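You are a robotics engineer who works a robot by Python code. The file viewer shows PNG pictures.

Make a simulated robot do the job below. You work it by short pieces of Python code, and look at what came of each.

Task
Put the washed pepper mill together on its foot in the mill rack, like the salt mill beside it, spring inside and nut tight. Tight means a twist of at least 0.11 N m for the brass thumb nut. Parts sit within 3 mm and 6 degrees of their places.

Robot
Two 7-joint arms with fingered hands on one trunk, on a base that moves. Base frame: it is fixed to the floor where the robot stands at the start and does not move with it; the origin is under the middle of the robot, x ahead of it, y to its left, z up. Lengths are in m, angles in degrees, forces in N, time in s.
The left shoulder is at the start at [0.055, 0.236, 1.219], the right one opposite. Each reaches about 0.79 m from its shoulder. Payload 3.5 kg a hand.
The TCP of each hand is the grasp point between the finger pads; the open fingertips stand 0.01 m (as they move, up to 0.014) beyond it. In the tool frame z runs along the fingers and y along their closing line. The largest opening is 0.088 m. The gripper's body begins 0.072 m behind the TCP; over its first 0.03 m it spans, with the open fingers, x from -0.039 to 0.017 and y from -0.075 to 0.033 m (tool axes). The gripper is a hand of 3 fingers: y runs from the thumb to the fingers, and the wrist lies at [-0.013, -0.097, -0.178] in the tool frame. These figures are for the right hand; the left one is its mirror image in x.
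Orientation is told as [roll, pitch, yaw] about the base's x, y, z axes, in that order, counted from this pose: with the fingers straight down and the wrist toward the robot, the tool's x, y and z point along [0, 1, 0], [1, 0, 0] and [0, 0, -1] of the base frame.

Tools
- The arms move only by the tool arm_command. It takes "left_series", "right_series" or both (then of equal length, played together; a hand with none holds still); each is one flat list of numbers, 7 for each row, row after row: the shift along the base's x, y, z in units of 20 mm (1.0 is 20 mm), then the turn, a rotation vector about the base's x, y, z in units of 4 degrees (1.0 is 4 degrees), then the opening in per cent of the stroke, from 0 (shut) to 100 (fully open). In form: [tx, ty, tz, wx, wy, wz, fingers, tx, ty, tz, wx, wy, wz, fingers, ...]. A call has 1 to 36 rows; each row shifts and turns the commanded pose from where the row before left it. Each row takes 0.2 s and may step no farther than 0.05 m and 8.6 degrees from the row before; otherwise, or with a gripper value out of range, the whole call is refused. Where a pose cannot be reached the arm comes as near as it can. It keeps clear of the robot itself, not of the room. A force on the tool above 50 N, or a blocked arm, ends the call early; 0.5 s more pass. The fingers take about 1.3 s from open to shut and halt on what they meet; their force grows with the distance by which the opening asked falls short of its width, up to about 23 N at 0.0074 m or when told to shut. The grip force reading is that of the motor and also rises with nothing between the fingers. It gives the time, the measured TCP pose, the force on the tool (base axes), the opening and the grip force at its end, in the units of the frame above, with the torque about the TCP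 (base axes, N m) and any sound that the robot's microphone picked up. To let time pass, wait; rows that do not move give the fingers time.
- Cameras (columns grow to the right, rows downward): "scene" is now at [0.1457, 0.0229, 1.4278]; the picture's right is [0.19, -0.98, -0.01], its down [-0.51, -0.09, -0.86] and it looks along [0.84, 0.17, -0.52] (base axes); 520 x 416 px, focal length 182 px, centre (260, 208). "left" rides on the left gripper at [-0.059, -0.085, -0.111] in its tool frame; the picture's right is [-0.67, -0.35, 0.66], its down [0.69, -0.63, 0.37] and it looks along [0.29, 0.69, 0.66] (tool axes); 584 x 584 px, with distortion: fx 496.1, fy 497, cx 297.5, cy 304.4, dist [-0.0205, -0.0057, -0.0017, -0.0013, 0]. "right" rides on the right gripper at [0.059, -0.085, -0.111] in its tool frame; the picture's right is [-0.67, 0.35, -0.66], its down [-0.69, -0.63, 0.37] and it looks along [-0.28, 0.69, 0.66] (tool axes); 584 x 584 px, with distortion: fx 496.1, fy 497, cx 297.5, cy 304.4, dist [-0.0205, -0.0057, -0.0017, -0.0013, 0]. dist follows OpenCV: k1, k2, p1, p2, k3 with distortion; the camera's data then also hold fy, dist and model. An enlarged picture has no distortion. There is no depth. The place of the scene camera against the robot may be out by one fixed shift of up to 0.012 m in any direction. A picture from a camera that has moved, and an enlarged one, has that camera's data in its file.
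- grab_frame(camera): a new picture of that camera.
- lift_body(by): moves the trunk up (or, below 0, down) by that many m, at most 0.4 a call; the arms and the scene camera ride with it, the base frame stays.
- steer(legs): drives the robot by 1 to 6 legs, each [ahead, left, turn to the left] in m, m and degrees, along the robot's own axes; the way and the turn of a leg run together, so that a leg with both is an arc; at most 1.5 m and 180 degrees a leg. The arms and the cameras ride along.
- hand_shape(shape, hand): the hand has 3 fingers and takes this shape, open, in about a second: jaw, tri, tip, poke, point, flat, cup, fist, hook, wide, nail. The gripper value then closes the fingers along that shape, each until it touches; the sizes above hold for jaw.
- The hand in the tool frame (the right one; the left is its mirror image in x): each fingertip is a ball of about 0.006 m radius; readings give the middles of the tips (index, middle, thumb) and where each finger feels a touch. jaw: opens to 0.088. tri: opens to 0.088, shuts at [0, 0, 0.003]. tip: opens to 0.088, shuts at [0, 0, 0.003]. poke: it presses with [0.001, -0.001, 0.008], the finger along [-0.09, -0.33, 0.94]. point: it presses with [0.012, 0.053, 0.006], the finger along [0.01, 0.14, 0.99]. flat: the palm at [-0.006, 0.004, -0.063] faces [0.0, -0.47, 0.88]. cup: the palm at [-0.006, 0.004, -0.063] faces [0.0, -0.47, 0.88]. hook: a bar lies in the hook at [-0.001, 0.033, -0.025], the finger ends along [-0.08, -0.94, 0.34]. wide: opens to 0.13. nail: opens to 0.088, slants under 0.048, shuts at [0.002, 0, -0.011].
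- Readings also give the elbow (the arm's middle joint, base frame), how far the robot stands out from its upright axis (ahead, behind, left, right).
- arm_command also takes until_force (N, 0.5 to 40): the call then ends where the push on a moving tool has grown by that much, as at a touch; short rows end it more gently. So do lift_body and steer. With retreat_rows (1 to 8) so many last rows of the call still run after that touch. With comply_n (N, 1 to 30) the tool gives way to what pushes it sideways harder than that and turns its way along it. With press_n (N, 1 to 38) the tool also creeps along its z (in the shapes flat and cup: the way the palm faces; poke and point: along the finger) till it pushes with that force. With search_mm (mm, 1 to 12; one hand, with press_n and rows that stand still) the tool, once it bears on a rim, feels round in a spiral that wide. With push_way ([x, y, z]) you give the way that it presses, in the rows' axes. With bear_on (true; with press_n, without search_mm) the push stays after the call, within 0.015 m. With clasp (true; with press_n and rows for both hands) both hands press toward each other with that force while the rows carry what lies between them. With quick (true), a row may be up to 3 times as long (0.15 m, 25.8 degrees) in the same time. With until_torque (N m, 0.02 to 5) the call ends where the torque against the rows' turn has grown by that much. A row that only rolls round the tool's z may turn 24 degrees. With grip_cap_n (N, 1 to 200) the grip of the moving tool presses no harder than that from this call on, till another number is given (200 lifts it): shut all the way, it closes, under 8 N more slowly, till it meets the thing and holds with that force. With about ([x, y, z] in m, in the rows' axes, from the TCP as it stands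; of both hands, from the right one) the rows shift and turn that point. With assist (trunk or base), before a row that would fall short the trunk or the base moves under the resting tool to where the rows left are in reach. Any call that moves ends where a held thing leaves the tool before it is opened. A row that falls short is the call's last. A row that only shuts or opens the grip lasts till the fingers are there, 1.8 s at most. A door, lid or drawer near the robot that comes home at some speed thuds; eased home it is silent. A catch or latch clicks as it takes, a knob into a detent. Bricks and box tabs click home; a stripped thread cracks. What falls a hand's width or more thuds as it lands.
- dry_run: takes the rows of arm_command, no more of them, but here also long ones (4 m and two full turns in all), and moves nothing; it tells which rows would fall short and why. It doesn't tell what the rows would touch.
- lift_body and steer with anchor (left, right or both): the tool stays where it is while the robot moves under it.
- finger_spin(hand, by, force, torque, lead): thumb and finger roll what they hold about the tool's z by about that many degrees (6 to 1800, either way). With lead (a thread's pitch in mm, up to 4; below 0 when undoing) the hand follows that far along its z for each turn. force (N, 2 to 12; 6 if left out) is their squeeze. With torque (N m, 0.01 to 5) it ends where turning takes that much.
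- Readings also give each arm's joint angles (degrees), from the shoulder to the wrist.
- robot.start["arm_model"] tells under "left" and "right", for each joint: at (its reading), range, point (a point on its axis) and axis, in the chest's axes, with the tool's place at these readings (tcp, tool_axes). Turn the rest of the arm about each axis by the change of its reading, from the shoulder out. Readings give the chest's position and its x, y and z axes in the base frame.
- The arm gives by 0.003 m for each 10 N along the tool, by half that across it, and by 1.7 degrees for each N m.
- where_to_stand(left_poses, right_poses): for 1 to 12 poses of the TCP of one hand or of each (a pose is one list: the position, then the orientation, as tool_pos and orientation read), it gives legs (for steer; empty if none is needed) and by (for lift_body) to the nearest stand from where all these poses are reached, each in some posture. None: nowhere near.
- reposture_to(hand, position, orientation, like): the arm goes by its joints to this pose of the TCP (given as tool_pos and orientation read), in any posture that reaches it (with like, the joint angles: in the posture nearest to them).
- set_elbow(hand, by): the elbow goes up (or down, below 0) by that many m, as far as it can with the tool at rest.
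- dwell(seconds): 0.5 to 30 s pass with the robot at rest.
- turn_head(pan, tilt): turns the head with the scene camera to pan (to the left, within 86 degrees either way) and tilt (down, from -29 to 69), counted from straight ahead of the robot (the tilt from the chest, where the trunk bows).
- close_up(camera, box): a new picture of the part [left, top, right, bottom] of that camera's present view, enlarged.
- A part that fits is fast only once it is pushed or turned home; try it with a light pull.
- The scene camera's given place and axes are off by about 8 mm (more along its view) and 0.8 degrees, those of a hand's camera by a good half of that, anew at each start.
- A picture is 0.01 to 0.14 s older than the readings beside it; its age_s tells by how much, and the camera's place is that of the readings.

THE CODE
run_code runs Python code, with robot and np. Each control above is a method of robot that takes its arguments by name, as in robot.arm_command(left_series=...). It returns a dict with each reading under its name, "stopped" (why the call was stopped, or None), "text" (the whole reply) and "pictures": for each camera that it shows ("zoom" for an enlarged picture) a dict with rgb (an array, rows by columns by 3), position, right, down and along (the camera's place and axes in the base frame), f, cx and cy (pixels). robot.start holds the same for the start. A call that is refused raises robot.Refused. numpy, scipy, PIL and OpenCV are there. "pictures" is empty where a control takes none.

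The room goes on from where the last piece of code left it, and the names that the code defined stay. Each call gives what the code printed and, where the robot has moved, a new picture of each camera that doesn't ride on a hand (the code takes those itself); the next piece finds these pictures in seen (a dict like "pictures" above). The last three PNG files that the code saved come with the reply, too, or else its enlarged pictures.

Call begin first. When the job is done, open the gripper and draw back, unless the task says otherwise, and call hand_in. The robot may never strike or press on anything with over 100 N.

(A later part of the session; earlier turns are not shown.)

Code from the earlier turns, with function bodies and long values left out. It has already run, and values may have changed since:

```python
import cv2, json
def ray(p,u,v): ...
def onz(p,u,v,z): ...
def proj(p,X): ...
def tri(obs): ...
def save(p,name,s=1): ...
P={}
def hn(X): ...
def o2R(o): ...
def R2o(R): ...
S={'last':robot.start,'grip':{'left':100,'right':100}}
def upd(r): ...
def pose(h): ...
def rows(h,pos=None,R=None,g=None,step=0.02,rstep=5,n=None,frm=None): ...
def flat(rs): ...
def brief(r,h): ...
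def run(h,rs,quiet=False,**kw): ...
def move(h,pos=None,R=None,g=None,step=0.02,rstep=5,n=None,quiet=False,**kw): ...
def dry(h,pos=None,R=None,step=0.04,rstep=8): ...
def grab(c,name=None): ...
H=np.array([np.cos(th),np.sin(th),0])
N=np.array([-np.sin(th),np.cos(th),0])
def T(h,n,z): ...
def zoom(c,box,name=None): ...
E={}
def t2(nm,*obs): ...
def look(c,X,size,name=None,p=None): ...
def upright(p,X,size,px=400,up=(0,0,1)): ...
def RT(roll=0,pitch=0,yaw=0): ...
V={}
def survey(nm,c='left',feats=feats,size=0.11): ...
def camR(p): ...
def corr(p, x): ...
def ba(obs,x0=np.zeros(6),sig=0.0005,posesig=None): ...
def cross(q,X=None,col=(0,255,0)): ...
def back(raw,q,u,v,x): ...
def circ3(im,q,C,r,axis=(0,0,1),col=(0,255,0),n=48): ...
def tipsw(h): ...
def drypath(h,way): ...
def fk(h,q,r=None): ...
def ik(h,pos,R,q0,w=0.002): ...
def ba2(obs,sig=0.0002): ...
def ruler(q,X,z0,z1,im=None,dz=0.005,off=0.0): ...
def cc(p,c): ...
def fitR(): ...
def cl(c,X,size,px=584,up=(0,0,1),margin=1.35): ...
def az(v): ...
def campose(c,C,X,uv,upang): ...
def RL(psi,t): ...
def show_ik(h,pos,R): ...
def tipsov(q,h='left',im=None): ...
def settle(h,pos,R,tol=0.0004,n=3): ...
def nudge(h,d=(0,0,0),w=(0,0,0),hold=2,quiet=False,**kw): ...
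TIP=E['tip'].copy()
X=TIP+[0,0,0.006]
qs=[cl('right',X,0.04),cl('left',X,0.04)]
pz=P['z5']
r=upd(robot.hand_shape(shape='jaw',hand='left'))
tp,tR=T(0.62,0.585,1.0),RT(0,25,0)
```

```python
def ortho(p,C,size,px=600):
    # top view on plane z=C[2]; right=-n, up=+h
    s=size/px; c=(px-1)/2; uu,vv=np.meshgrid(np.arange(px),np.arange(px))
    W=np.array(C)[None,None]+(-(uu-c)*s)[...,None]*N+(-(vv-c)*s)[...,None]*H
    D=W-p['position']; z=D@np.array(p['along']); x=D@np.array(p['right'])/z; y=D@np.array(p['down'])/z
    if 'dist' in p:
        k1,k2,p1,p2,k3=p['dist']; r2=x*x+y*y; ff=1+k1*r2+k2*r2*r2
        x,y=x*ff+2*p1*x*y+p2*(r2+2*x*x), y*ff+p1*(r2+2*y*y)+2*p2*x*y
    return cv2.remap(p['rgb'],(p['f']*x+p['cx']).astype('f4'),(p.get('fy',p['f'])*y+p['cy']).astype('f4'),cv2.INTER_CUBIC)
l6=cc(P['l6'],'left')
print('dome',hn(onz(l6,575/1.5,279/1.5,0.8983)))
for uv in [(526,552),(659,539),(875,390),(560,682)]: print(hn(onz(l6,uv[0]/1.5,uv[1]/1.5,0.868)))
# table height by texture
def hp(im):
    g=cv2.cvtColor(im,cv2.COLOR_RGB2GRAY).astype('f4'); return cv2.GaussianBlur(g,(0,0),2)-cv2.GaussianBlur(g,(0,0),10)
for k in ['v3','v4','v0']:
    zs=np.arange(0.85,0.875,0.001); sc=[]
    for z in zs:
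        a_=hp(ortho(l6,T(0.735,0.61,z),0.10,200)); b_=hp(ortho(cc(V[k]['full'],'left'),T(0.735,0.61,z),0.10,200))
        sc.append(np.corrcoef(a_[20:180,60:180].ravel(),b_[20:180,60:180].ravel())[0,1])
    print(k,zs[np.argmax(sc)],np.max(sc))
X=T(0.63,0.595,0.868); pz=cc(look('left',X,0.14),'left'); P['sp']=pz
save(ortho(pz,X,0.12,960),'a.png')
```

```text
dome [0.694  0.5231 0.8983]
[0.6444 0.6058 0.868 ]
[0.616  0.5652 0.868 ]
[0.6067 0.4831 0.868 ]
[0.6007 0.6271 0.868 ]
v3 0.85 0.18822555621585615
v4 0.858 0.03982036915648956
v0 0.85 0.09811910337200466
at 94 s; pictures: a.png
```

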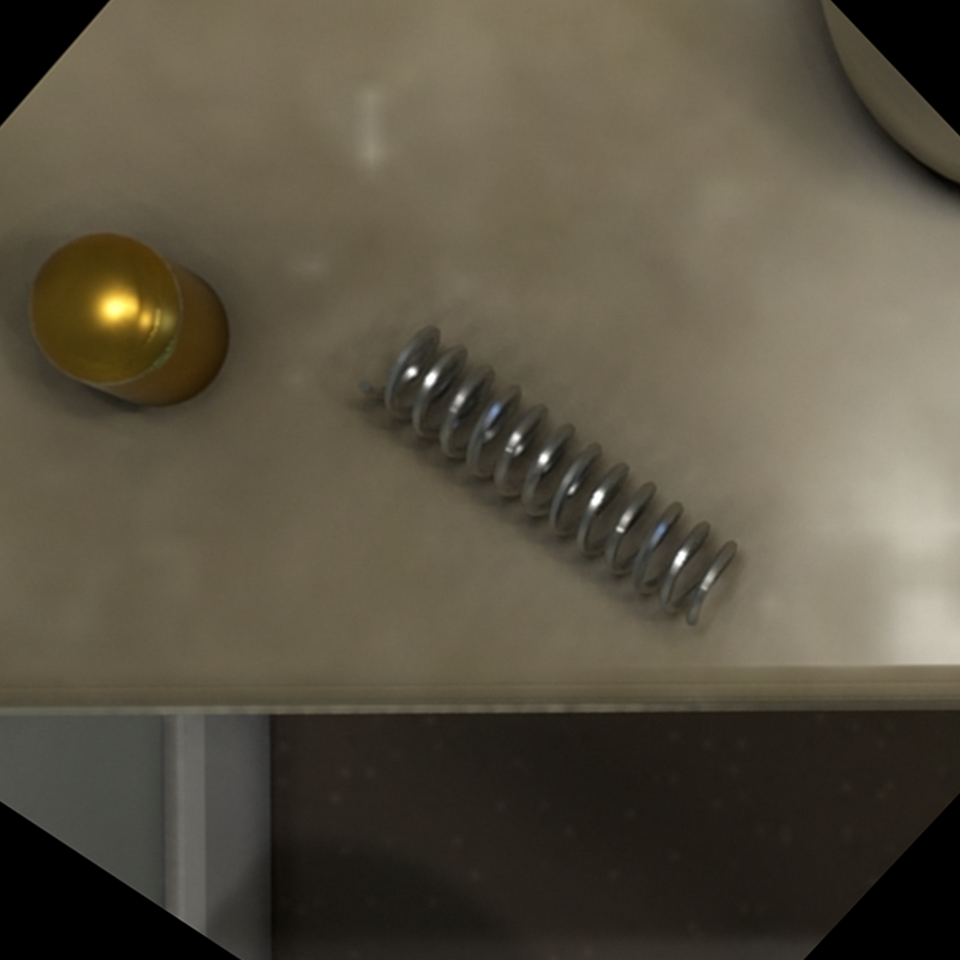

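```python
move('left',T(0.66,0.56,1.08),RT(0,10,5),quiet=True); move('left',T(0.775,0.49,1.07),RT(0,0,8))
ims=[];ims2=[]
for sh in ['jaw','tri','nail']:
    upd(robot.hand_shape(shape=sh,hand='left')); r=run('left',[[0]*6+[12]]*3,quiet=True); r=upd(robot.dwell(seconds=0.6)); print(sh,r['left_finger_gap'],r['left_fingertips'])
    X=pose('left')[0]+[0,0,0.02]
    q=cl('right',X,0.09,390); ims.append(np.clip(tipsov(q).astype(float)*1.5,0,255).astype('u1'))
    q=cl('left',pose('left')[0],0.06,390); ims2.append(np.clip(tipsov(q).astype(float)*1.5,0,255).astype('u1'))
save(np.vstack([np.hstack(ims),np.hstack(ims2)]),'a.png')
```

```text
left t 99.4 pos [0.9144, -0.0597, 1.0703] ori [-0.1, 0.0, -27.7] F [0.9, 0.4, -0.3] T [0.0, 0.01, 0.02] gap 0.0811 gf 0.1 stopped None
   > left joints allow a turn about the tool's z of: [130.0, -90.0]
jaw 0.0104 [[-0.0044, 0.0106, 0.0027], [0.0092, 0.0115, 0.0037], [-0.0002, -0.0116, 0.0028]]
tri 0.0106 [[-0.0067, 0.0115, 0.0027], [0.0072, 0.0109, 0.0021], [0.0001, -0.0118, 0.0035]]
nail 0.0126 [[-0.0022, 0.0118, -0.0103], [0.0071, -0.003, -0.039], [-0.0017, -0.0119, -0.0124]]
at 111 s; pictures: scene, a.png
```

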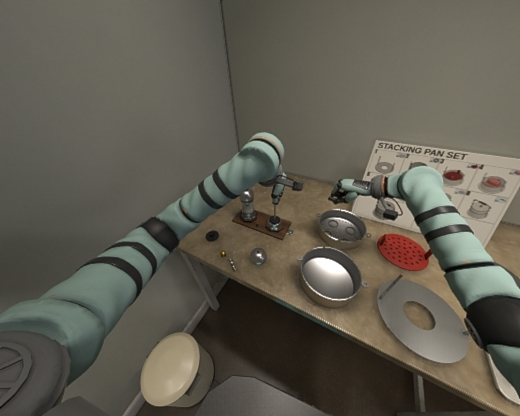

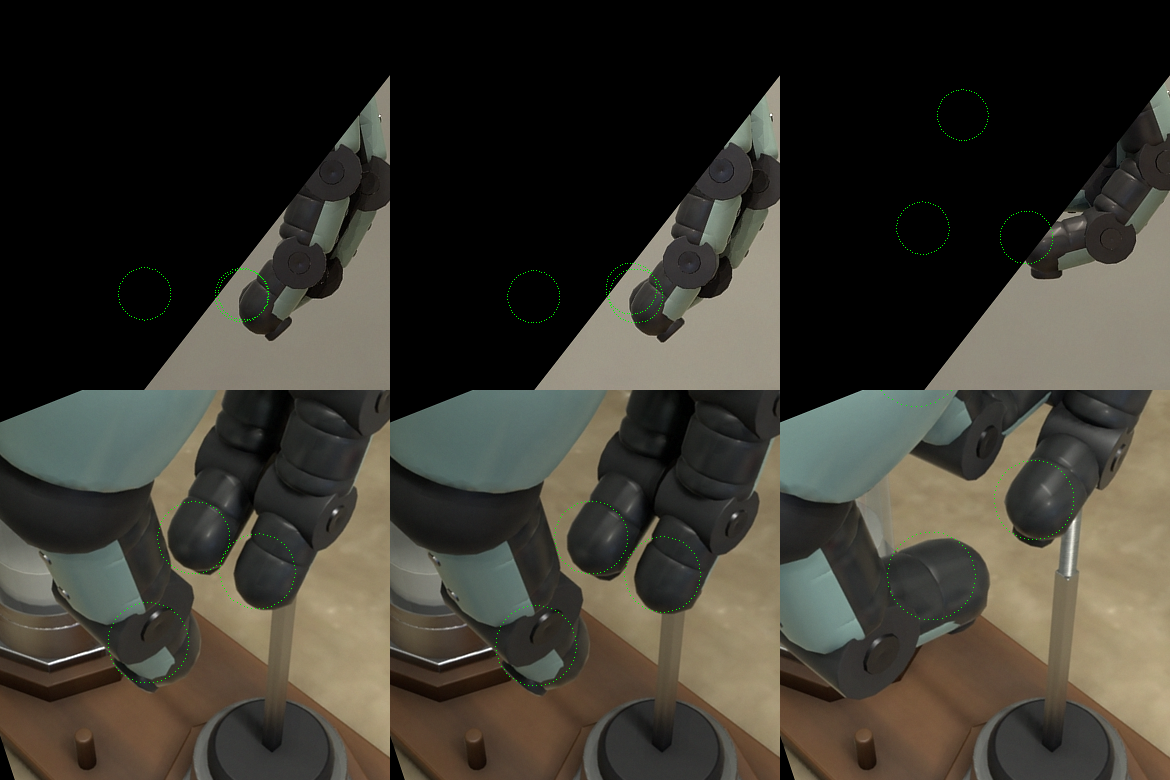

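```python
move('left',T(0.86,0.49,1.07),RT(0,0,-5))
ims=[]
for sh in ['jaw','tip','nail']:
    upd(robot.hand_shape(shape=sh,hand='left')); r=run('left',[[0]*6+[12]]*3,quiet=True); r=upd(robot.dwell(seconds=0.6)); print(sh,r['left_finger_gap'],r['left_fingertips'])
    X=pose('left')[0]+[0,0,0.012]
    q=cl('right',X,0.08,390); ims.append(np.clip(tipsov(q).astype(float)*1.5,0,255).astype('u1'))
save(np.hstack(ims),'a.png')
```

```text
left t 112.7 pos [0.9846, -0.1098, 1.0703] ori [0.1, -0.2, -41.0] F [-0.4, -0.3, 0.2] T [0.0, 0.02, -0.03] gap 0.0127 gf 0.1 stopped None
   > left joints allow a turn about the tool's z of: [70.0, -90.0]
jaw 0.0081 [[-0.0052, 0.0104, 0.0041], [0.0089, 0.011, 0.004], [0.0007, -0.0124, 0.0032]]
tip 0.0114 [[-0.001, 0.011, 0.003], [0.0071, -0.0028, -0.0392], [0.0004, -0.0117, 0.0018]]
nail 0.0103 [[-0.0021, 0.011, -0.0091], [0.0079, -0.0033, -0.0397], [-0.0011, -0.0112, -0.0109]]
at 124 s; pictures: scene, a.png
```

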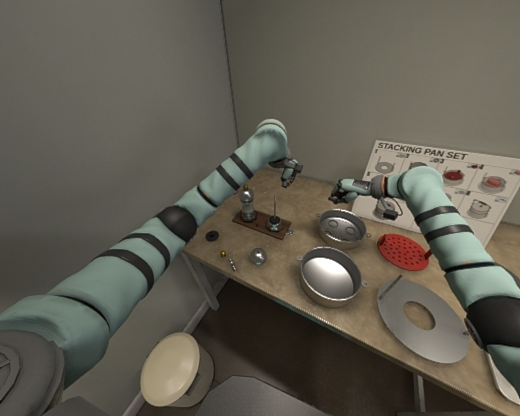

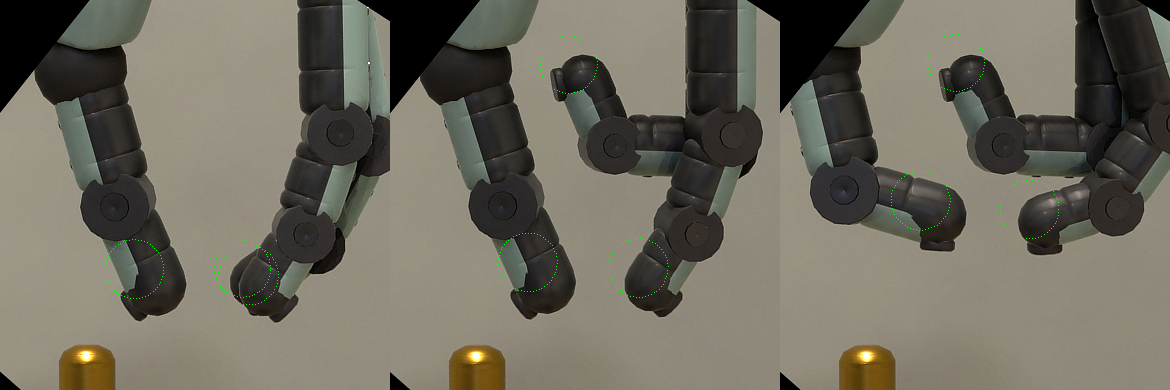

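```python
upd(robot.hand_shape(shape='jaw',hand='left')); run('left',[[0]*6+[30]]*2,quiet=True)
A_,B_=T(0.6447,0.6056,0.868),T(0.6166,0.565,0.868); M_=(A_+B_)/2; Rp=RL(-34.7,0)
drypath('left',[(T(0.76,0.52,1.08),RL(-15,0)),(M_+[0,0,0.14],Rp),(M_+[0,0,0.0],Rp)])
move('left',T(0.76,0.52,1.08),RL(-15,0),quiet=True); move('left',M_+[0,0,0.14],Rp,quiet=True); move('left',M_+[0,0,0.035],Rp,step=0.015)
r=upd(robot.dwell(seconds=0.8)); print(r['left_joint angles'],hn(np.array(r['left_elbow'])),r['left_fingertips'])
pz=cc(look('left',M_,0.12),'left'); save(ortho(pz,M_,0.10,800),'a.png'); print(hn(M_))
save(grab('left'),'b.png')
```

```text
[2, 4, 6] every row is in reach
left 
left t 133.1 pos [0.8522, 0.1053, 0.904] ori [-0.3, -0.1, -70.8] F [-0.5, -0.8, 0.3] T [0.0, 0.0, 0.01] gap 0.0266 gf 0.0 stopped None
   > left joints allow a turn about the tool's z of: [250.0, -110.0]
[10.4, 38.4, -2.1, 118.8, 84.4, -96.7, 12.7] [0.2925 0.7053 0.9763] [[-0.0043, 0.0191, 0.0026], [0.0111, 0.0188, 0.0026], [-0.0002, -0.0202, 0.0032]]
[0.6307 0.5853 0.868 ]
at 134 s; pictures: scene, a.png, b.png
```

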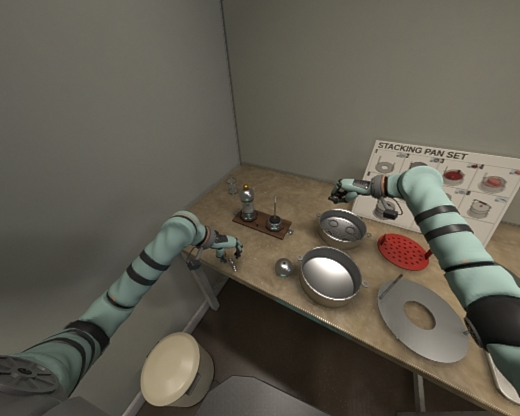

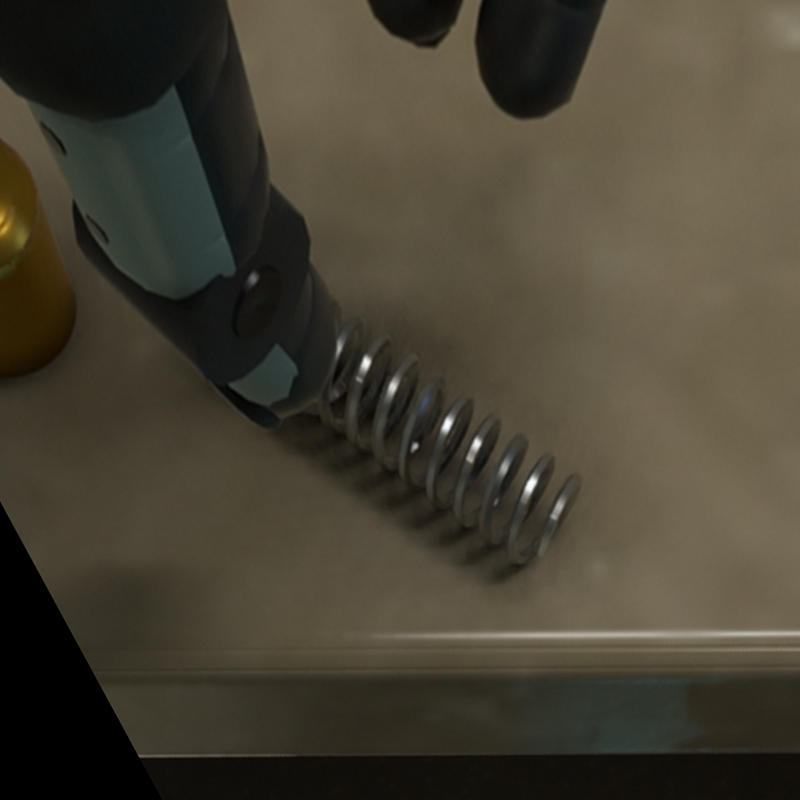

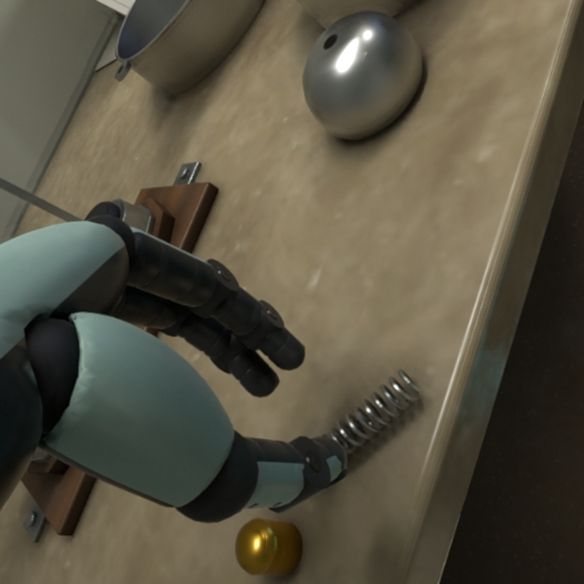

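```python
LOG=[]
def upd(r):
    if 'left_tool_pos' in r: S['last']=r
    LOG.append(r['text'])
    for l in r['text'].split('\n'):
        if l.startswith('heard'): print('!!',r.get('time_s'),l)
    return r
pl=cc(grab('left'),'left'); print('dome',hn(onz(pl,330,41,0.8983)))
save(zoom('scene',[250,230,370,326],'z6'),'a.png',2)
pl2=cc(P['s4'],'left') if False else None
a_=P['s4']['rgb']; b_=grab('scene','s7')['rgb']
print(hn(onz(P['s4'],600/2,513/2,0.93)),hn(onz(P['s4'],732/2,567/2,0.93)))
save(np.hstack([a_[170:330,170:400],b_[170:330,170:400]]),'b.png',2.5)
```

```text
dome [0.6908 0.4328 0.8983]
[0.6968 0.3755 0.93  ] [0.6965 0.1954 0.93  ]
at 134 s; pictures: a.png, b.png
```

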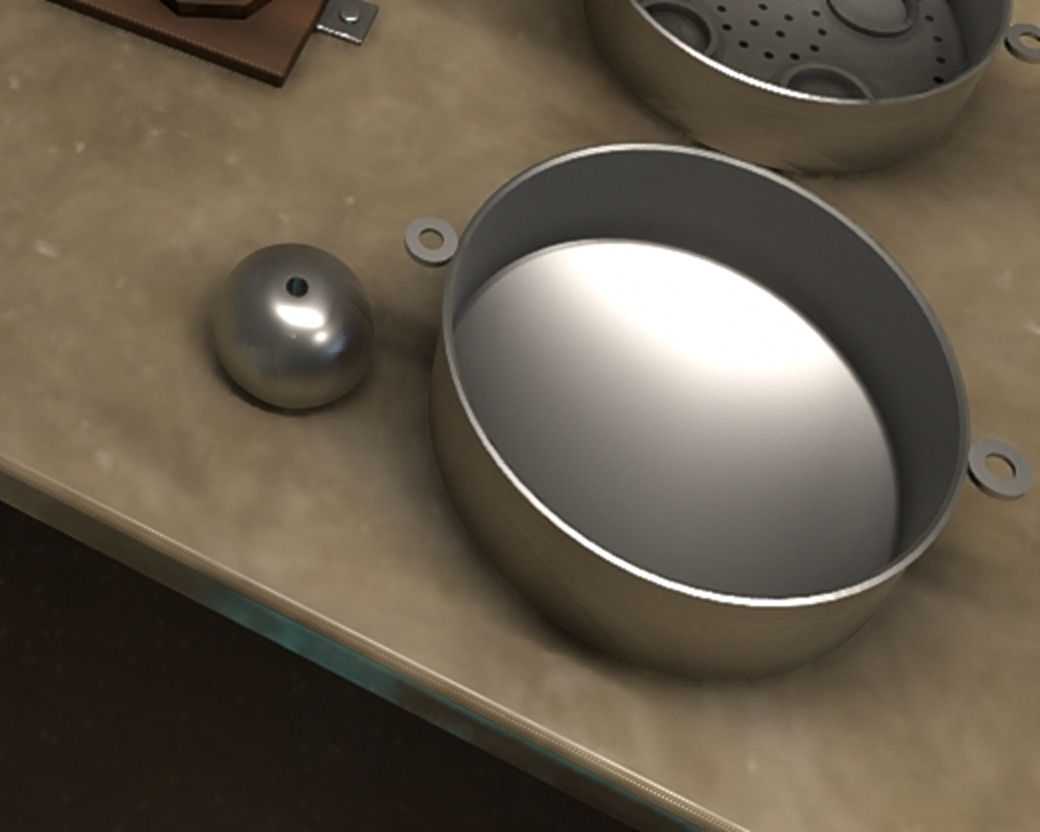

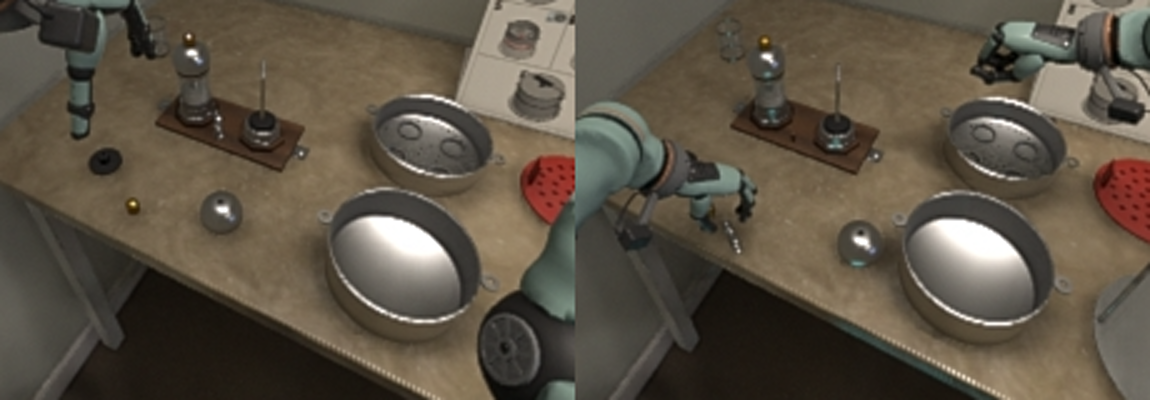

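```python
Mc=M_+T(-0.0006,0.0006,0)
r=move('left',np.r_[Mc[:2],0.882],Rp,step=0.008)
r=move('left',np.r_[Mc[:2],0.866],Rp,step=0.002,until_force=2.5)
r=upd(robot.dwell(seconds=0.8)); brief(r,'left'); print(hn(pose('left')[0]),r['left_fingertips'])
q=cl('left',M_,0.07); save(np.clip(tipsov(q)*1.3,0,255).astype('u1'),'a.png')
```

```text
left t 134.9 pos [0.8575, 0.104, 0.8804] ori [0.3, 0.2, -70.9] F [-0.7, 0.5, -0.2] T [0.0, 0.01, 0.0] gap 0.0266 gf 0.1 stopped None
   > left joints allow a turn about the tool's z of: [250.0, -100.0]
left t 137.1 pos [0.8522, 0.103, 0.8699] ori [-0.2, -0.2, -70.5] F [0.0, 0.5, -0.1] T [-0.02, 0.03, 0.0] gap 0.0265 gf 0.1 stopped stopped in row 8 (left hand): the force on the tool changed by as much as was asked; the commanded pose now lies on the row's line, as far along as the tool got
   > left joints allow a turn about the tool's z of: [250.0, -100.0]
   > stopped in row 8 (left hand): the force on the tool changed by as much as was asked; the commanded pose now lies on the row's line, as far along as the tool got
left t 137.9 pos [0.852, 0.103, 0.87] ori [-0.1, -0.3, -70.5] F [-0.1, -0.5, -0.4] T [0.01, 0.01, -0.02] gap 0.0264 gf 0.0 stopped None
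[0.6287 0.5841 0.87  ] [[-0.0043, 0.0191, 0.0026], [0.0111, 0.0188, 0.0026], [-0.0003, -0.0199, 0.0025]]
at 138 s; pictures: scene, a.png
```

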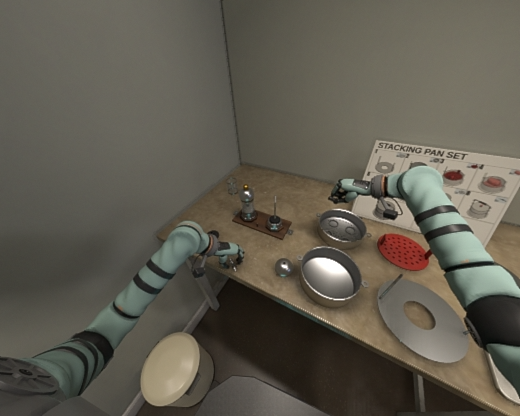

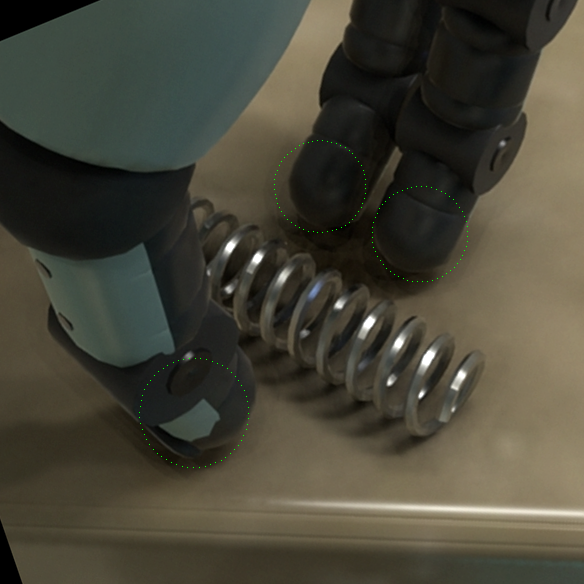

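```python
r=run('left',[[0]*6+[0]]*3,grip_cap_n=4,press_n=2); print(r['left_fingertips'],hn(pose('left')[0]))
def toolview(c,Xt,size,px=400):
    p,R=pose(c); return cl(c,p+R@np.array(Xt),size,px,up=-R[:,2])
ims=[]
for i in range(3):
    ims.append(np.clip(toolview('left',[0,0,0.003],0.05)['rgb']*1.4,0,255).astype('u1'))
    r=upd(robot.dwell(seconds=1.5)); brief(r,'left'); print(r['left_fingertips'])
save(np.hstack(ims),'a.png')
```

```text
left t 140.1 pos [0.8522, 0.1028, 0.87] ori [-0.2, -0.3, -70.5] F [0.7, -0.2, 2.8] T [0.02, 0.01, 0.01] gap 0.0068 gf 4.0 stopped None
   > left_touch: [[-0.0063, 0.0061, 0.0058], [0.0101, 0.0052, 0.0031], [0.0002, -0.0076, 0.0028]]
   > left joints allow a turn about the tool's z of: [250.0, -100.0]
[[-0.0051, 0.0088, 0.0044], [0.0104, 0.0085, 0.0027], [0.0009, -0.0118, 0.0032]] [0.629  0.5841 0.87  ]
left t 141.6 pos [0.8522, 0.1028, 0.87] ori [-0.2, -0.3, -70.5] F [0.8, 0.3, 2.4] T [-0.03, -0.03, -0.04] gap 0.0068 gf 3.6 stopped None
   > left_touch: [[-0.0065, 0.0061, 0.0057], [0.0101, 0.0051, 0.0032], [-0.0002, -0.0081, 0.0032]]
[[-0.0051, 0.0088, 0.0044], [0.0104, 0.0085, 0.0027], [0.0009, -0.0118, 0.0032]]
left t 143.1 pos [0.8522, 0.1028, 0.87] ori [-0.2, -0.3, -70.5] F [1.0, 0.4, 1.9] T [-0.01, 0.03, 0.0] gap 0.0068 gf 3.9 stopped None
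   > left_touch: [[-0.0057, 0.006, 0.0064], [0.0096, 0.0051, 0.0023], [0.0002, -0.0085, 0.0027]]
[[-0.0051, 0.0088, 0.0044], [0.0104, 0.0085, 0.0027], [0.0009, -0.0118, 0.0032]]
left t 144.6 pos [0.8522, 0.1027, 0.87] ori [-0.2, -0.3, -70.5] F [1.3, -0.3, 1.4] T [-0.04, 0.01, -0.01] gap 0.0068 gf 4.3 stopped None
   > left_touch: [[-0.0053, 0.0064, 0.0054], [0.0106, 0.0052, 0.0037], [0.0004, -0.009, 0.0024]]
[[-0.0051, 0.0088, 0.0044], [0.0104, 0.0085, 0.0027], [0.0009, -0.0118, 0.0032]]
at 145 s; pictures: scene, a.png
```

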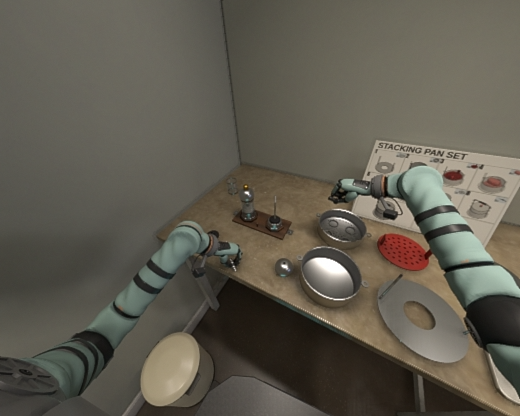

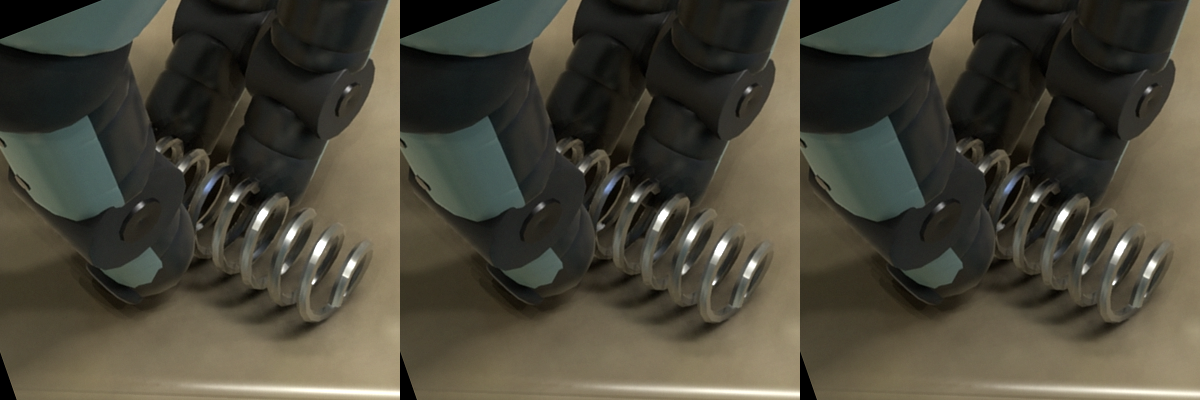

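```python
def touch(r,h='left'):
    t=[l for l in r['text'].split('\n') if l.startswith(h+'_touch')]
    print('t',r['time_s'],'gap',r[h+'_finger_gap'],'gf',r[h+'_grasp_force'],t,'tips',r[h+'_fingertips'])
ims=[np.clip(toolview('left',[0,0,0.003],0.05)['rgb']*1.4,0,255).astype('u1')]
p0=pose('left')[0]; Rh=pose('left')[1]
rs=rows('left',p0+[0,0,0.005],n=2)+rows('left',T(0.73,0.575,0.875),Rh,step=0.015,frm=(p0+[0,0,0.005],Rh))
r=run('left',rs); touch(r)
for i in range(5):
    ims.append(np.clip(toolview('left',[0,0,0.003],0.05)['rgb']*1.4,0,255).astype('u1'))
    r=upd(robot.dwell(seconds=3)); touch(r)
save(np.vstack([np.hstack(ims[:3]),np.hstack(ims[3:])]),'a.png')
```

```text
left t 146.9 pos [0.9301, 0.0349, 0.8735] ori [-0.2, -0.2, -70.5] F [-0.6, -0.6, -0.2] T [-0.05, 0.0, -0.03] gap 0.0068 gf 4.2 stopped None
   > left_touch: [[-0.0051, 0.0047, 0.0042], [0.01, 0.004, 0.0031], [0.0002, -0.008, 0.0031]]
   > left joints allow a turn about the tool's z of: [230.0, -120.0]
t 146.9 gap 0.0068 gf 4.2 ['left_touch: [[-0.0051, 0.0047, 0.0042], [0.01, 0.004, 0.0031], [0.0002, -0.008, 0.0031]]'] tips [[-0.0051, 0.0088, 0.0044], [0.0104, 0.0085, 0.0027], [0.0009, -0.0118, 0.0032]]
t 149.9 gap 0.0068 gf 4.3 ['left_touch: [[-0.0045, 0.0046, 0.0033], [0.0107, 0.0044, 0.0033], [0.0008, -0.0073, 0.0025]]'] tips [[-0.0051, 0.0088, 0.0044], [0.0104, 0.0085, 0.0027], [0.0009, -0.0118, 0.0032]]
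t 152.9 gap 0.0069 gf 4.3 ['left_touch: [[-0.0061, 0.005, 0.0033], [0.0099, 0.0035, 0.0035], [0.0002, -0.0077, 0.0027]]'] tips [[-0.0042, 0.0088, 0.0042], [0.0104, 0.0085, 0.0027], [0.0009, -0.0118, 0.0032]]
t 155.9 gap 0.0079 gf 3.8 ['left_touch: [[-0.0032, 0.0042, 0.0027], [0.0095, 0.0041, 0.0032], [0.0001, -0.0089, 0.0027]]'] tips [[-0.0036, 0.0079, 0.0033], [0.0104, 0.0085, 0.0027], [0.0004, -0.013, 0.0021]]
t 158.9 gap 0.0053 gf 4.6 ['left_touch: [[-0.0041, 0.0044, 0.0034], [0.0086, 0.0046, 0.0038], [0.0001, -0.0078, 0.0031]]'] tips [[-0.0039, 0.008, 0.0028], [0.0095, 0.009, 0.0046], [0.0008, -0.0124, 0.0021]]
t 161.9 gap 0.0059 gf 3.5 ['left_touch: [[-0.0047, 0.0048, 0.0037], [0.0093, 0.0037, 0.0025], [-0.001, -0.0086, 0.0036]]'] tips [[-0.0048, 0.0094, 0.0035], [0.0094, 0.0089, 0.0028], [0.0008, -0.0124, 0.0021]]
at 162 s; pictures: scene, a.png
```

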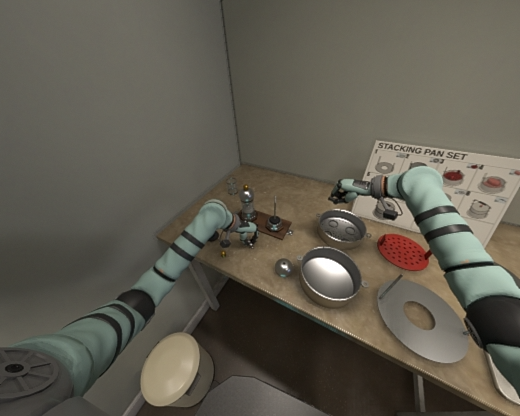

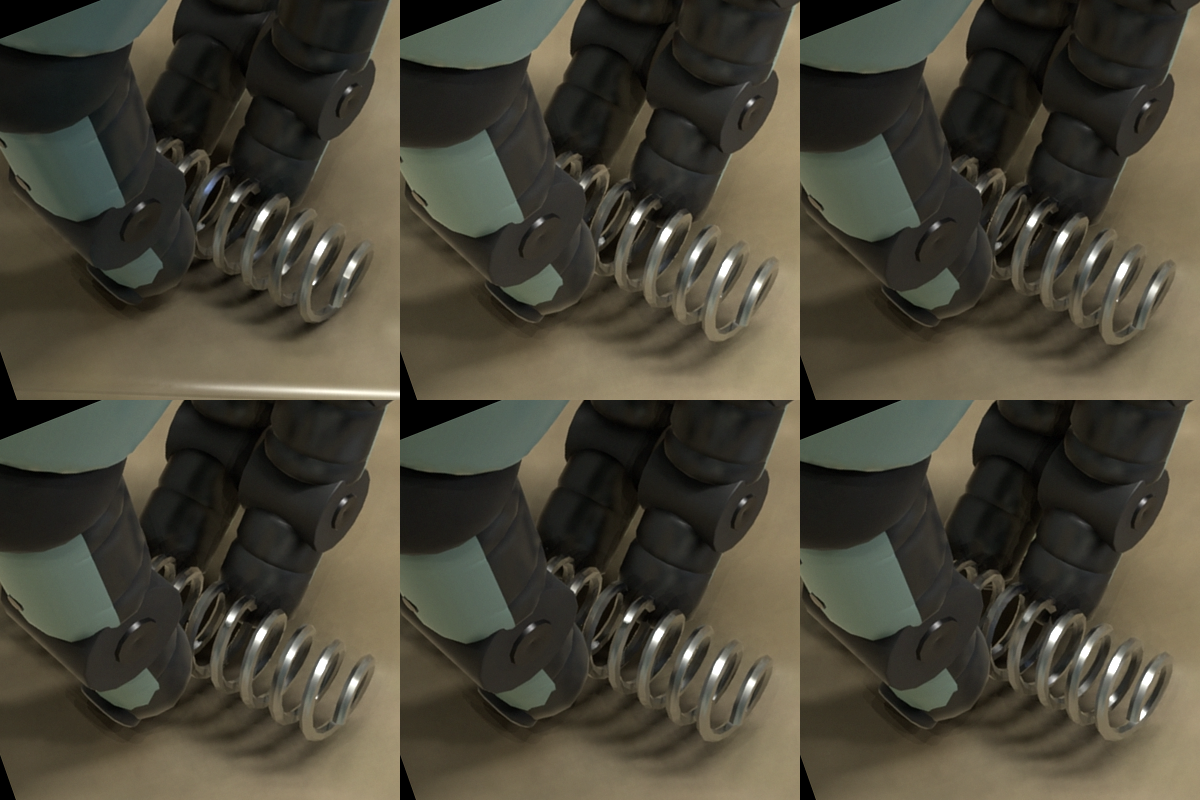

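```python
q=toolview('left',[-0.005,0,0.003],0.06,720); p,R=pose('left'); im=np.clip(q['rgb']*1.4,0,255).astype('u1')
for xx in (-0.025,0.025): circ3(im,q,p+R@np.array([xx,-0.0017,0.003]),0.00625,R[:,0],n=80)
save(im,'a.png'); qsp=(q,p,R)
for psi in (50,60,70,80):
    print(psi)
    for z in (1.055,0.95): show_ik('left',T(0.851,0.534,z),RL(psi,90))
drypath('left',[(T(0.73,0.565,0.93),RL(-25,5)),(T(0.76,0.54,1.0),RL(20,45)),(T(0.80,0.534,1.055),RL(65,90)),(T(0.848,0.534,1.055),RL(65,90)),(T(0.848,0.534,0.95),RL(65,90))])
```

```text
50
[0.851 0.534 1.055] [ 32. -18.  30.  99.  46. -47.  47.] 0.0 elbow [0.4124 0.44   0.9591] wrist [0.6525 0.5741 1.0423]
[0.851 0.534 0.95 ] [ 24. -12.  24.  82.  69. -30.  20.] 0.0 elbow [0.3838 0.4724 0.9374] wrist [0.6525 0.5741 0.9373]
60
[0.851 0.534 1.055] [ 28. -20.  23. 100.  24. -34.  61.] 0.0 elbow [0.3979 0.4293 0.9547] wrist [0.6486 0.539  1.0423]
[0.851 0.534 0.95 ] [ 24. -20.  28.  84.  59. -20.  16.] 0.0 elbow [0.3821 0.4319 0.9464] wrist [0.6486 0.539  0.9372]
70
[0.851 0.534 1.055] [ 26. -20.  15. 100. -13. -27.  92.] 0.0 elbow [0.3894 0.4262 0.9516] wrist [0.6508 0.5038 1.0423]
[0.851 0.534 0.95 ] [ 22. -20.  20.  84. -16.  -5.  85.] 0.01 elbow [0.3735 0.4286 0.9438] wrist [0.6508 0.5038 0.9373]
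80
[0.851 0.534 1.055] [ 26. -20.   9.  97. -49. -32. 129.] 0.0 elbow [0.3899 0.4235 0.9528] wrist [0.6591 0.4695 1.0423]
[0.851 0.534 0.95 ] [ 22. -20.  14.  81.  76.  19. -18.] 0.0 elbow [0.3752 0.4259 0.9454] wrist [0.6591 0.4695 0.9372]
[1, 4, 8, 9, 11] every row is in reach
left
at 162 s; pictures: scene, a.png
```

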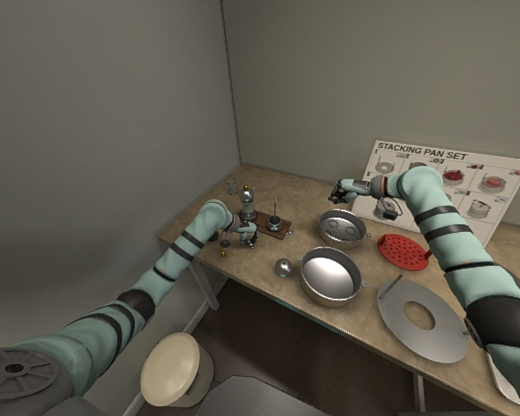

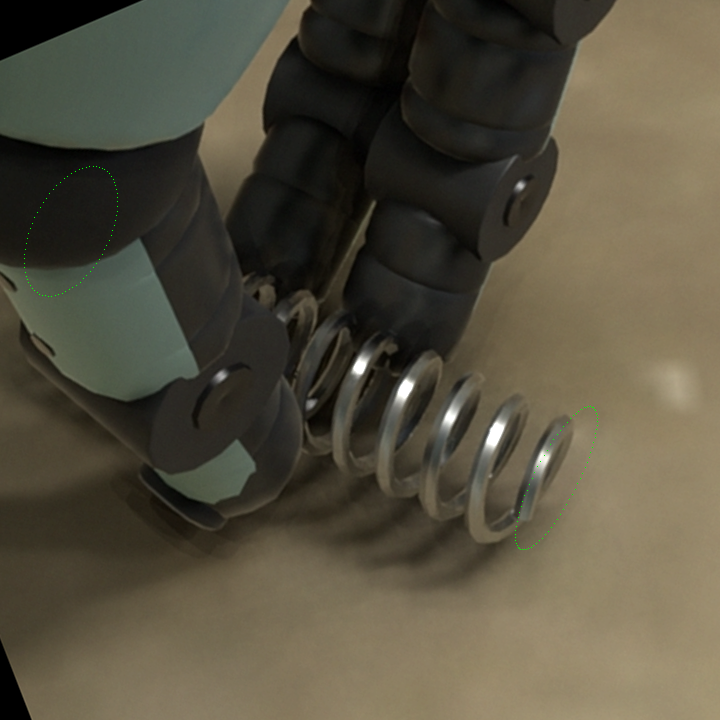

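```python
def path(h,way,step=0.02,rstep=7,g=None):
    frm=pose(h); rs=[]
    for w in way:
        pos,R=w[:2]; st=w[2] if len(w)>2 else step
        rs+=rows(h,pos,R,g,st,rstep,frm=frm); frm=(np.array(pos),R)
    return rs
Ri=RL(55,90); At=np.array([0.0265,-0.0023,0.003])
hov=TIP+[0,0,0.008]-Ri@At
rs=path('left',[(T(0.73,0.565,0.93),RL(-25,5)),(T(0.76,0.54,1.0),RL(20,45)),(T(0.81,0.536,1.06),Ri),(hov,Ri,0.012)])
print(len(rs)); r=run('left',rs+[[0]*6+[0]]*2); touch(r); print(r['left_joint angles'],hn(np.array(r['left_elbow'])),hn(pose('left')[0]-hov)*1e3)
def pair(X,size,over=None,px=584):
    qs=[cl('right',X,size,px),cl('left',X,size,px)]; ims=[]
    for q in qs:
        im=np.clip(q['rgb']*1.25,0,255).astype('u1')
        if over: over(im,q)
        ims.append(im)
    return qs,np.hstack(ims)
def ov(im,q):
    p,R=pose('left')
    for xx in (-0.0235,0.0265): circ3(im,q,p+R@np.array([xx,-0.002,0.003]),0.00625,R[:,0],n=60)
    for z in (1.0206,0.99,0.96): circ3(im,q,np.r_[TIP[:2],z],0.0025,col=(255,0,0),n=30)
qs,im=pair(TIP+[0,0,0.018],0.09,ov); save(im,'a.png')
```

```text
25
left t 167.4 pos [1.0024, -0.064, 1.0575] ori [-90.0, 0.1, 18.7] F [-0.9, -0.2, -0.4] T [-0.04, 0.02, 0.01] gap 0.006 gf 4.1 stopped None
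   > left_touch: [[-0.0046, 0.0039, 0.0037], [0.0096, 0.0039, 0.0027], [0.0002, -0.0072, 0.0034]]
   > left joints allow a turn about the tool's z of: [300.0, -100.0]
t 167.4 gap 0.006 gf 4.1 ['left_touch: [[-0.0046, 0.0039, 0.0037], [0.0096, 0.0039, 0.0027], [0.0002, -0.0072, 0.0034]]'] tips [[-0.0048, 0.0094, 0.0035], [0.0094, 0.0089, 0.0028], [0.0008, -0.0124, 0.0021]]
[23.3, 6.6, 0.4, 100.9, 12.4, -33.3, 102.1] [0.3818 0.5594 0.9338] [-1.4888  0.1549  2.4283]
at 167 s; pictures: scene, a.png
```

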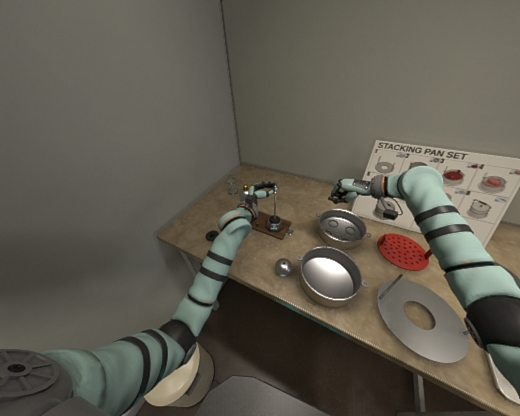

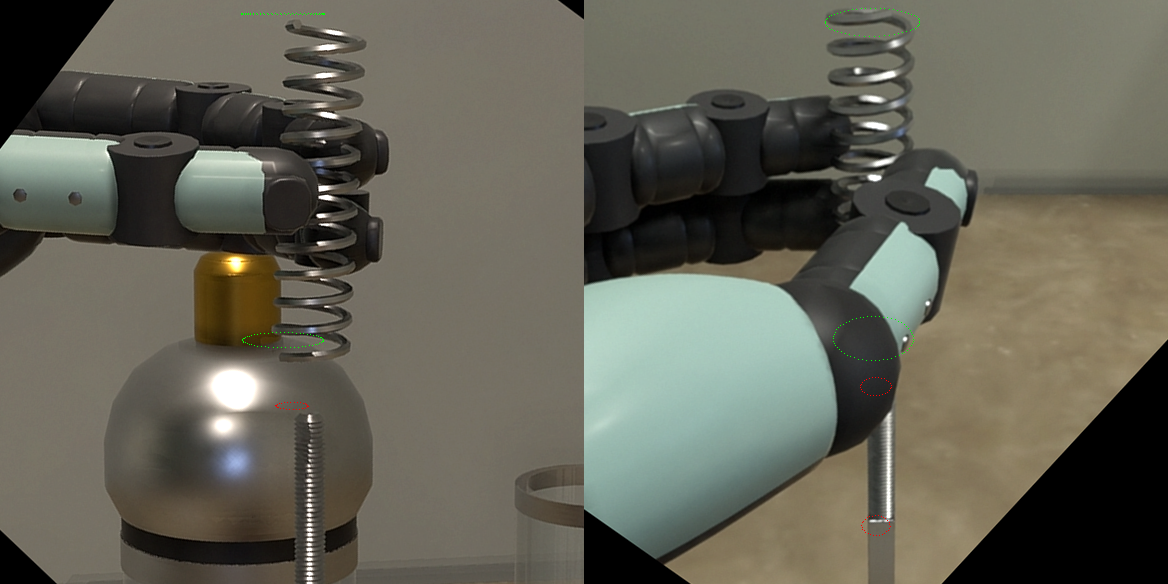

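```python
nudge('left',T(-0.0003,-0.0013,-0.004),hold=1)
r=run('left',[[0,0,-0.003/0.02,0,0,0,0]]*5,until_force=2.5); touch(r); print(hn(pose('left')[0]))
qs,im=pair(TIP+[0,0,0.005],0.09,ov); save(im,'a.png')
```

```text
asked [-0.3 -1.3 -4. ] went [ 0.5581 -1.4486 -3.9   ] rot [ 0.0947  0.0321 -0.0002] at [0.8491 0.536  1.0536] None
left t 169.5 pos [1.001, -0.0649, 1.0381] ori [-89.9, 0.1, 18.7] F [0.2, -0.2, 0.4] T [0.01, 0.01, 0.02] gap 0.006 gf 4.3 stopped None
   > left_touch: [[-0.0052, 0.0055, 0.0047], [0.0092, 0.0042, 0.0035], [-0.0005, -0.0068, 0.003]]
   > left joints allow a turn about the tool's z of: [300.0, -100.0]
t 169.5 gap 0.006 gf 4.3 ['left_touch: [[-0.0052, 0.0055, 0.0047], [0.0092, 0.0042, 0.0035], [-0.0005, -0.0068, 0.003]]'] tips [[-0.0048, 0.0094, 0.0035], [0.0094, 0.0089, 0.0028], [0.0008, -0.0124, 0.0021]]
[0.848  0.5359 1.0381]
at 169 s; pictures: scene, a.png
```

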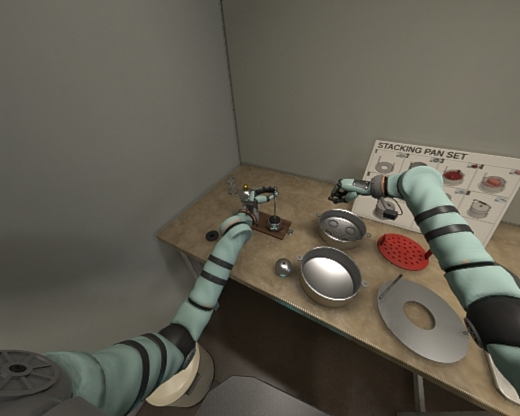

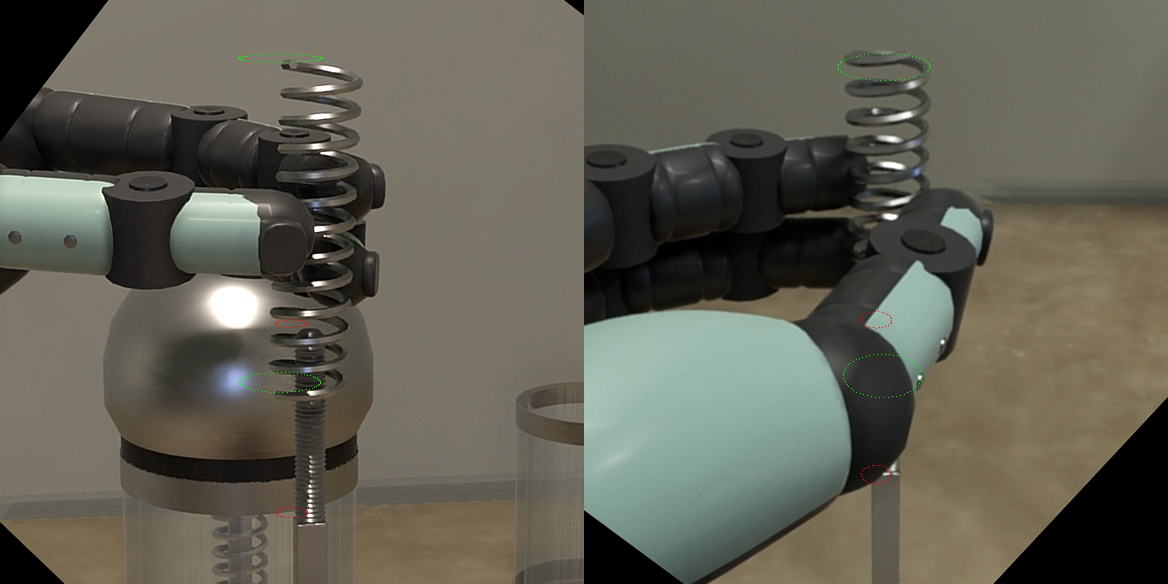

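```python
w=-2.0*N
rs=[list(T(-0.0002,0.0001,-0.005)/0.02)+list(w/3/4)+[0]]*3+[[0,0,-0.005/0.02,0,0,0,0]]*14
r=run('left',rs,until_force=2.5); touch(r); print(hn(pose('left')[0]),hn(np.array(r['left_elbow'])))
qs,im=pair(np.r_[TIP[:2],0.955],0.11,ov); save(im,'a.png')
```

```text
left t 173.2 pos [1.0014, -0.0653, 0.9531] ori [-91.4, -0.8, 18.7] F [0.2, 0.3, 0.5] T [0.02, -0.02, -0.03] gap 0.0061 gf 4.1 stopped None
   > left_touch: [[-0.0056, 0.0051, 0.0047], [0.0092, 0.0054, 0.003], [-0.0001, -0.0071, 0.0026]]
   > left joints allow a turn about the tool's z of: [90.0, -110.0]
t 173.2 gap 0.0061 gf 4.1 ['left_touch: [[-0.0056, 0.0051, 0.0047], [0.0092, 0.0054, 0.003], [-0.0001, -0.0071, 0.0026]]'] tips [[-0.0048, 0.0094, 0.0035], [0.0089, 0.009, 0.004], [0.0008, -0.0124, 0.0021]]
[0.8485 0.5358 0.9531] [0.3573 0.5513 0.9251]
at 173 s; pictures: scene, a.png
```

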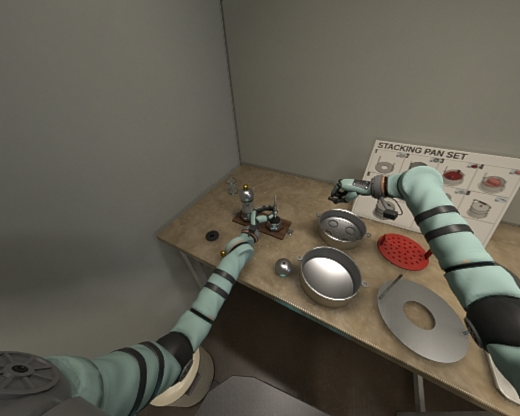

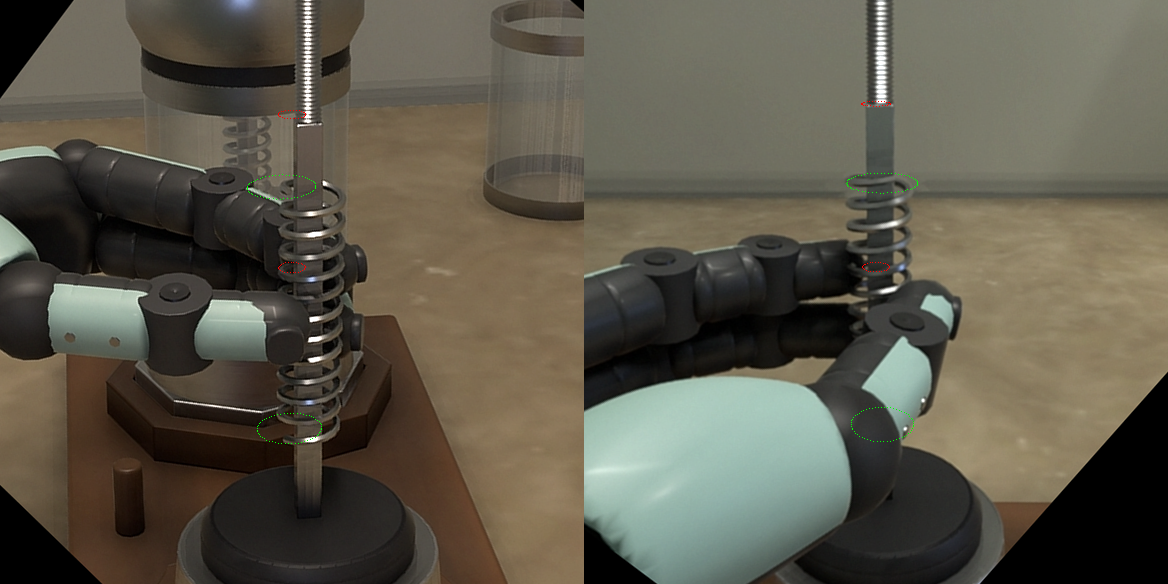

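```python
r=run('left',[[0]*6+[28]]*2); touch(r)
p,R=pose('left')
r=move('left',p-0.035*R[:,2]+[0,0,0.03],step=0.01,until_force=5)
qs,im=pair(np.r_[TIP[:2],0.955],0.13); save(im,'a.png')
r=run('left',path('left',[(T(0.79,0.55,1.08),Ri),(T(0.78,0.58,1.13),RL(20,30))]))
print(r['left_joint angles'],hn(np.array(r['left_elbow'])))
```

```text
left t 174.8 pos [1.0014, -0.0652, 0.9532] ori [-91.4, -0.8, 18.7] F [-0.5, -0.4, 0.4] T [-0.01, -0.02, -0.02] gap 0.0222 gf 0.1 stopped None
   > left joints allow a turn about the tool's z of: [90.0, -110.0]
t 174.8 gap 0.0222 gf 0.1 [] tips [[-0.0053, 0.0193, 0.0048], [0.0089, 0.0181, 0.0027], [-0.0001, -0.019, 0.0027]]
left t 177.2 pos [0.9897, -0.0323, 0.9814] ori [-91.3, -0.9, 18.6] F [0.0, 0.1, 0.1] T [-0.03, 0.0, 0.0] gap 0.0221 gf 0.0 stopped None
   > left joints allow a turn about the tool's z of: [300.0, -100.0]
left t 180.9 pos [0.9744, 0.0132, 1.13] ori [-30.1, -0.4, -16.2] F [-0.8, -0.7, -0.5] T [0.02, 0.03, -0.03] gap 0.0221 gf 0.0 stopped None
   > left joints allow a turn about the tool's z of: [120.0, -100.0]
[51.3, 59.5, -19.2, 104.4, 89.6, -90.1, 89.2] [0.4276 0.7652 1.1434]
at 181 s; pictures: scene, a.png
```

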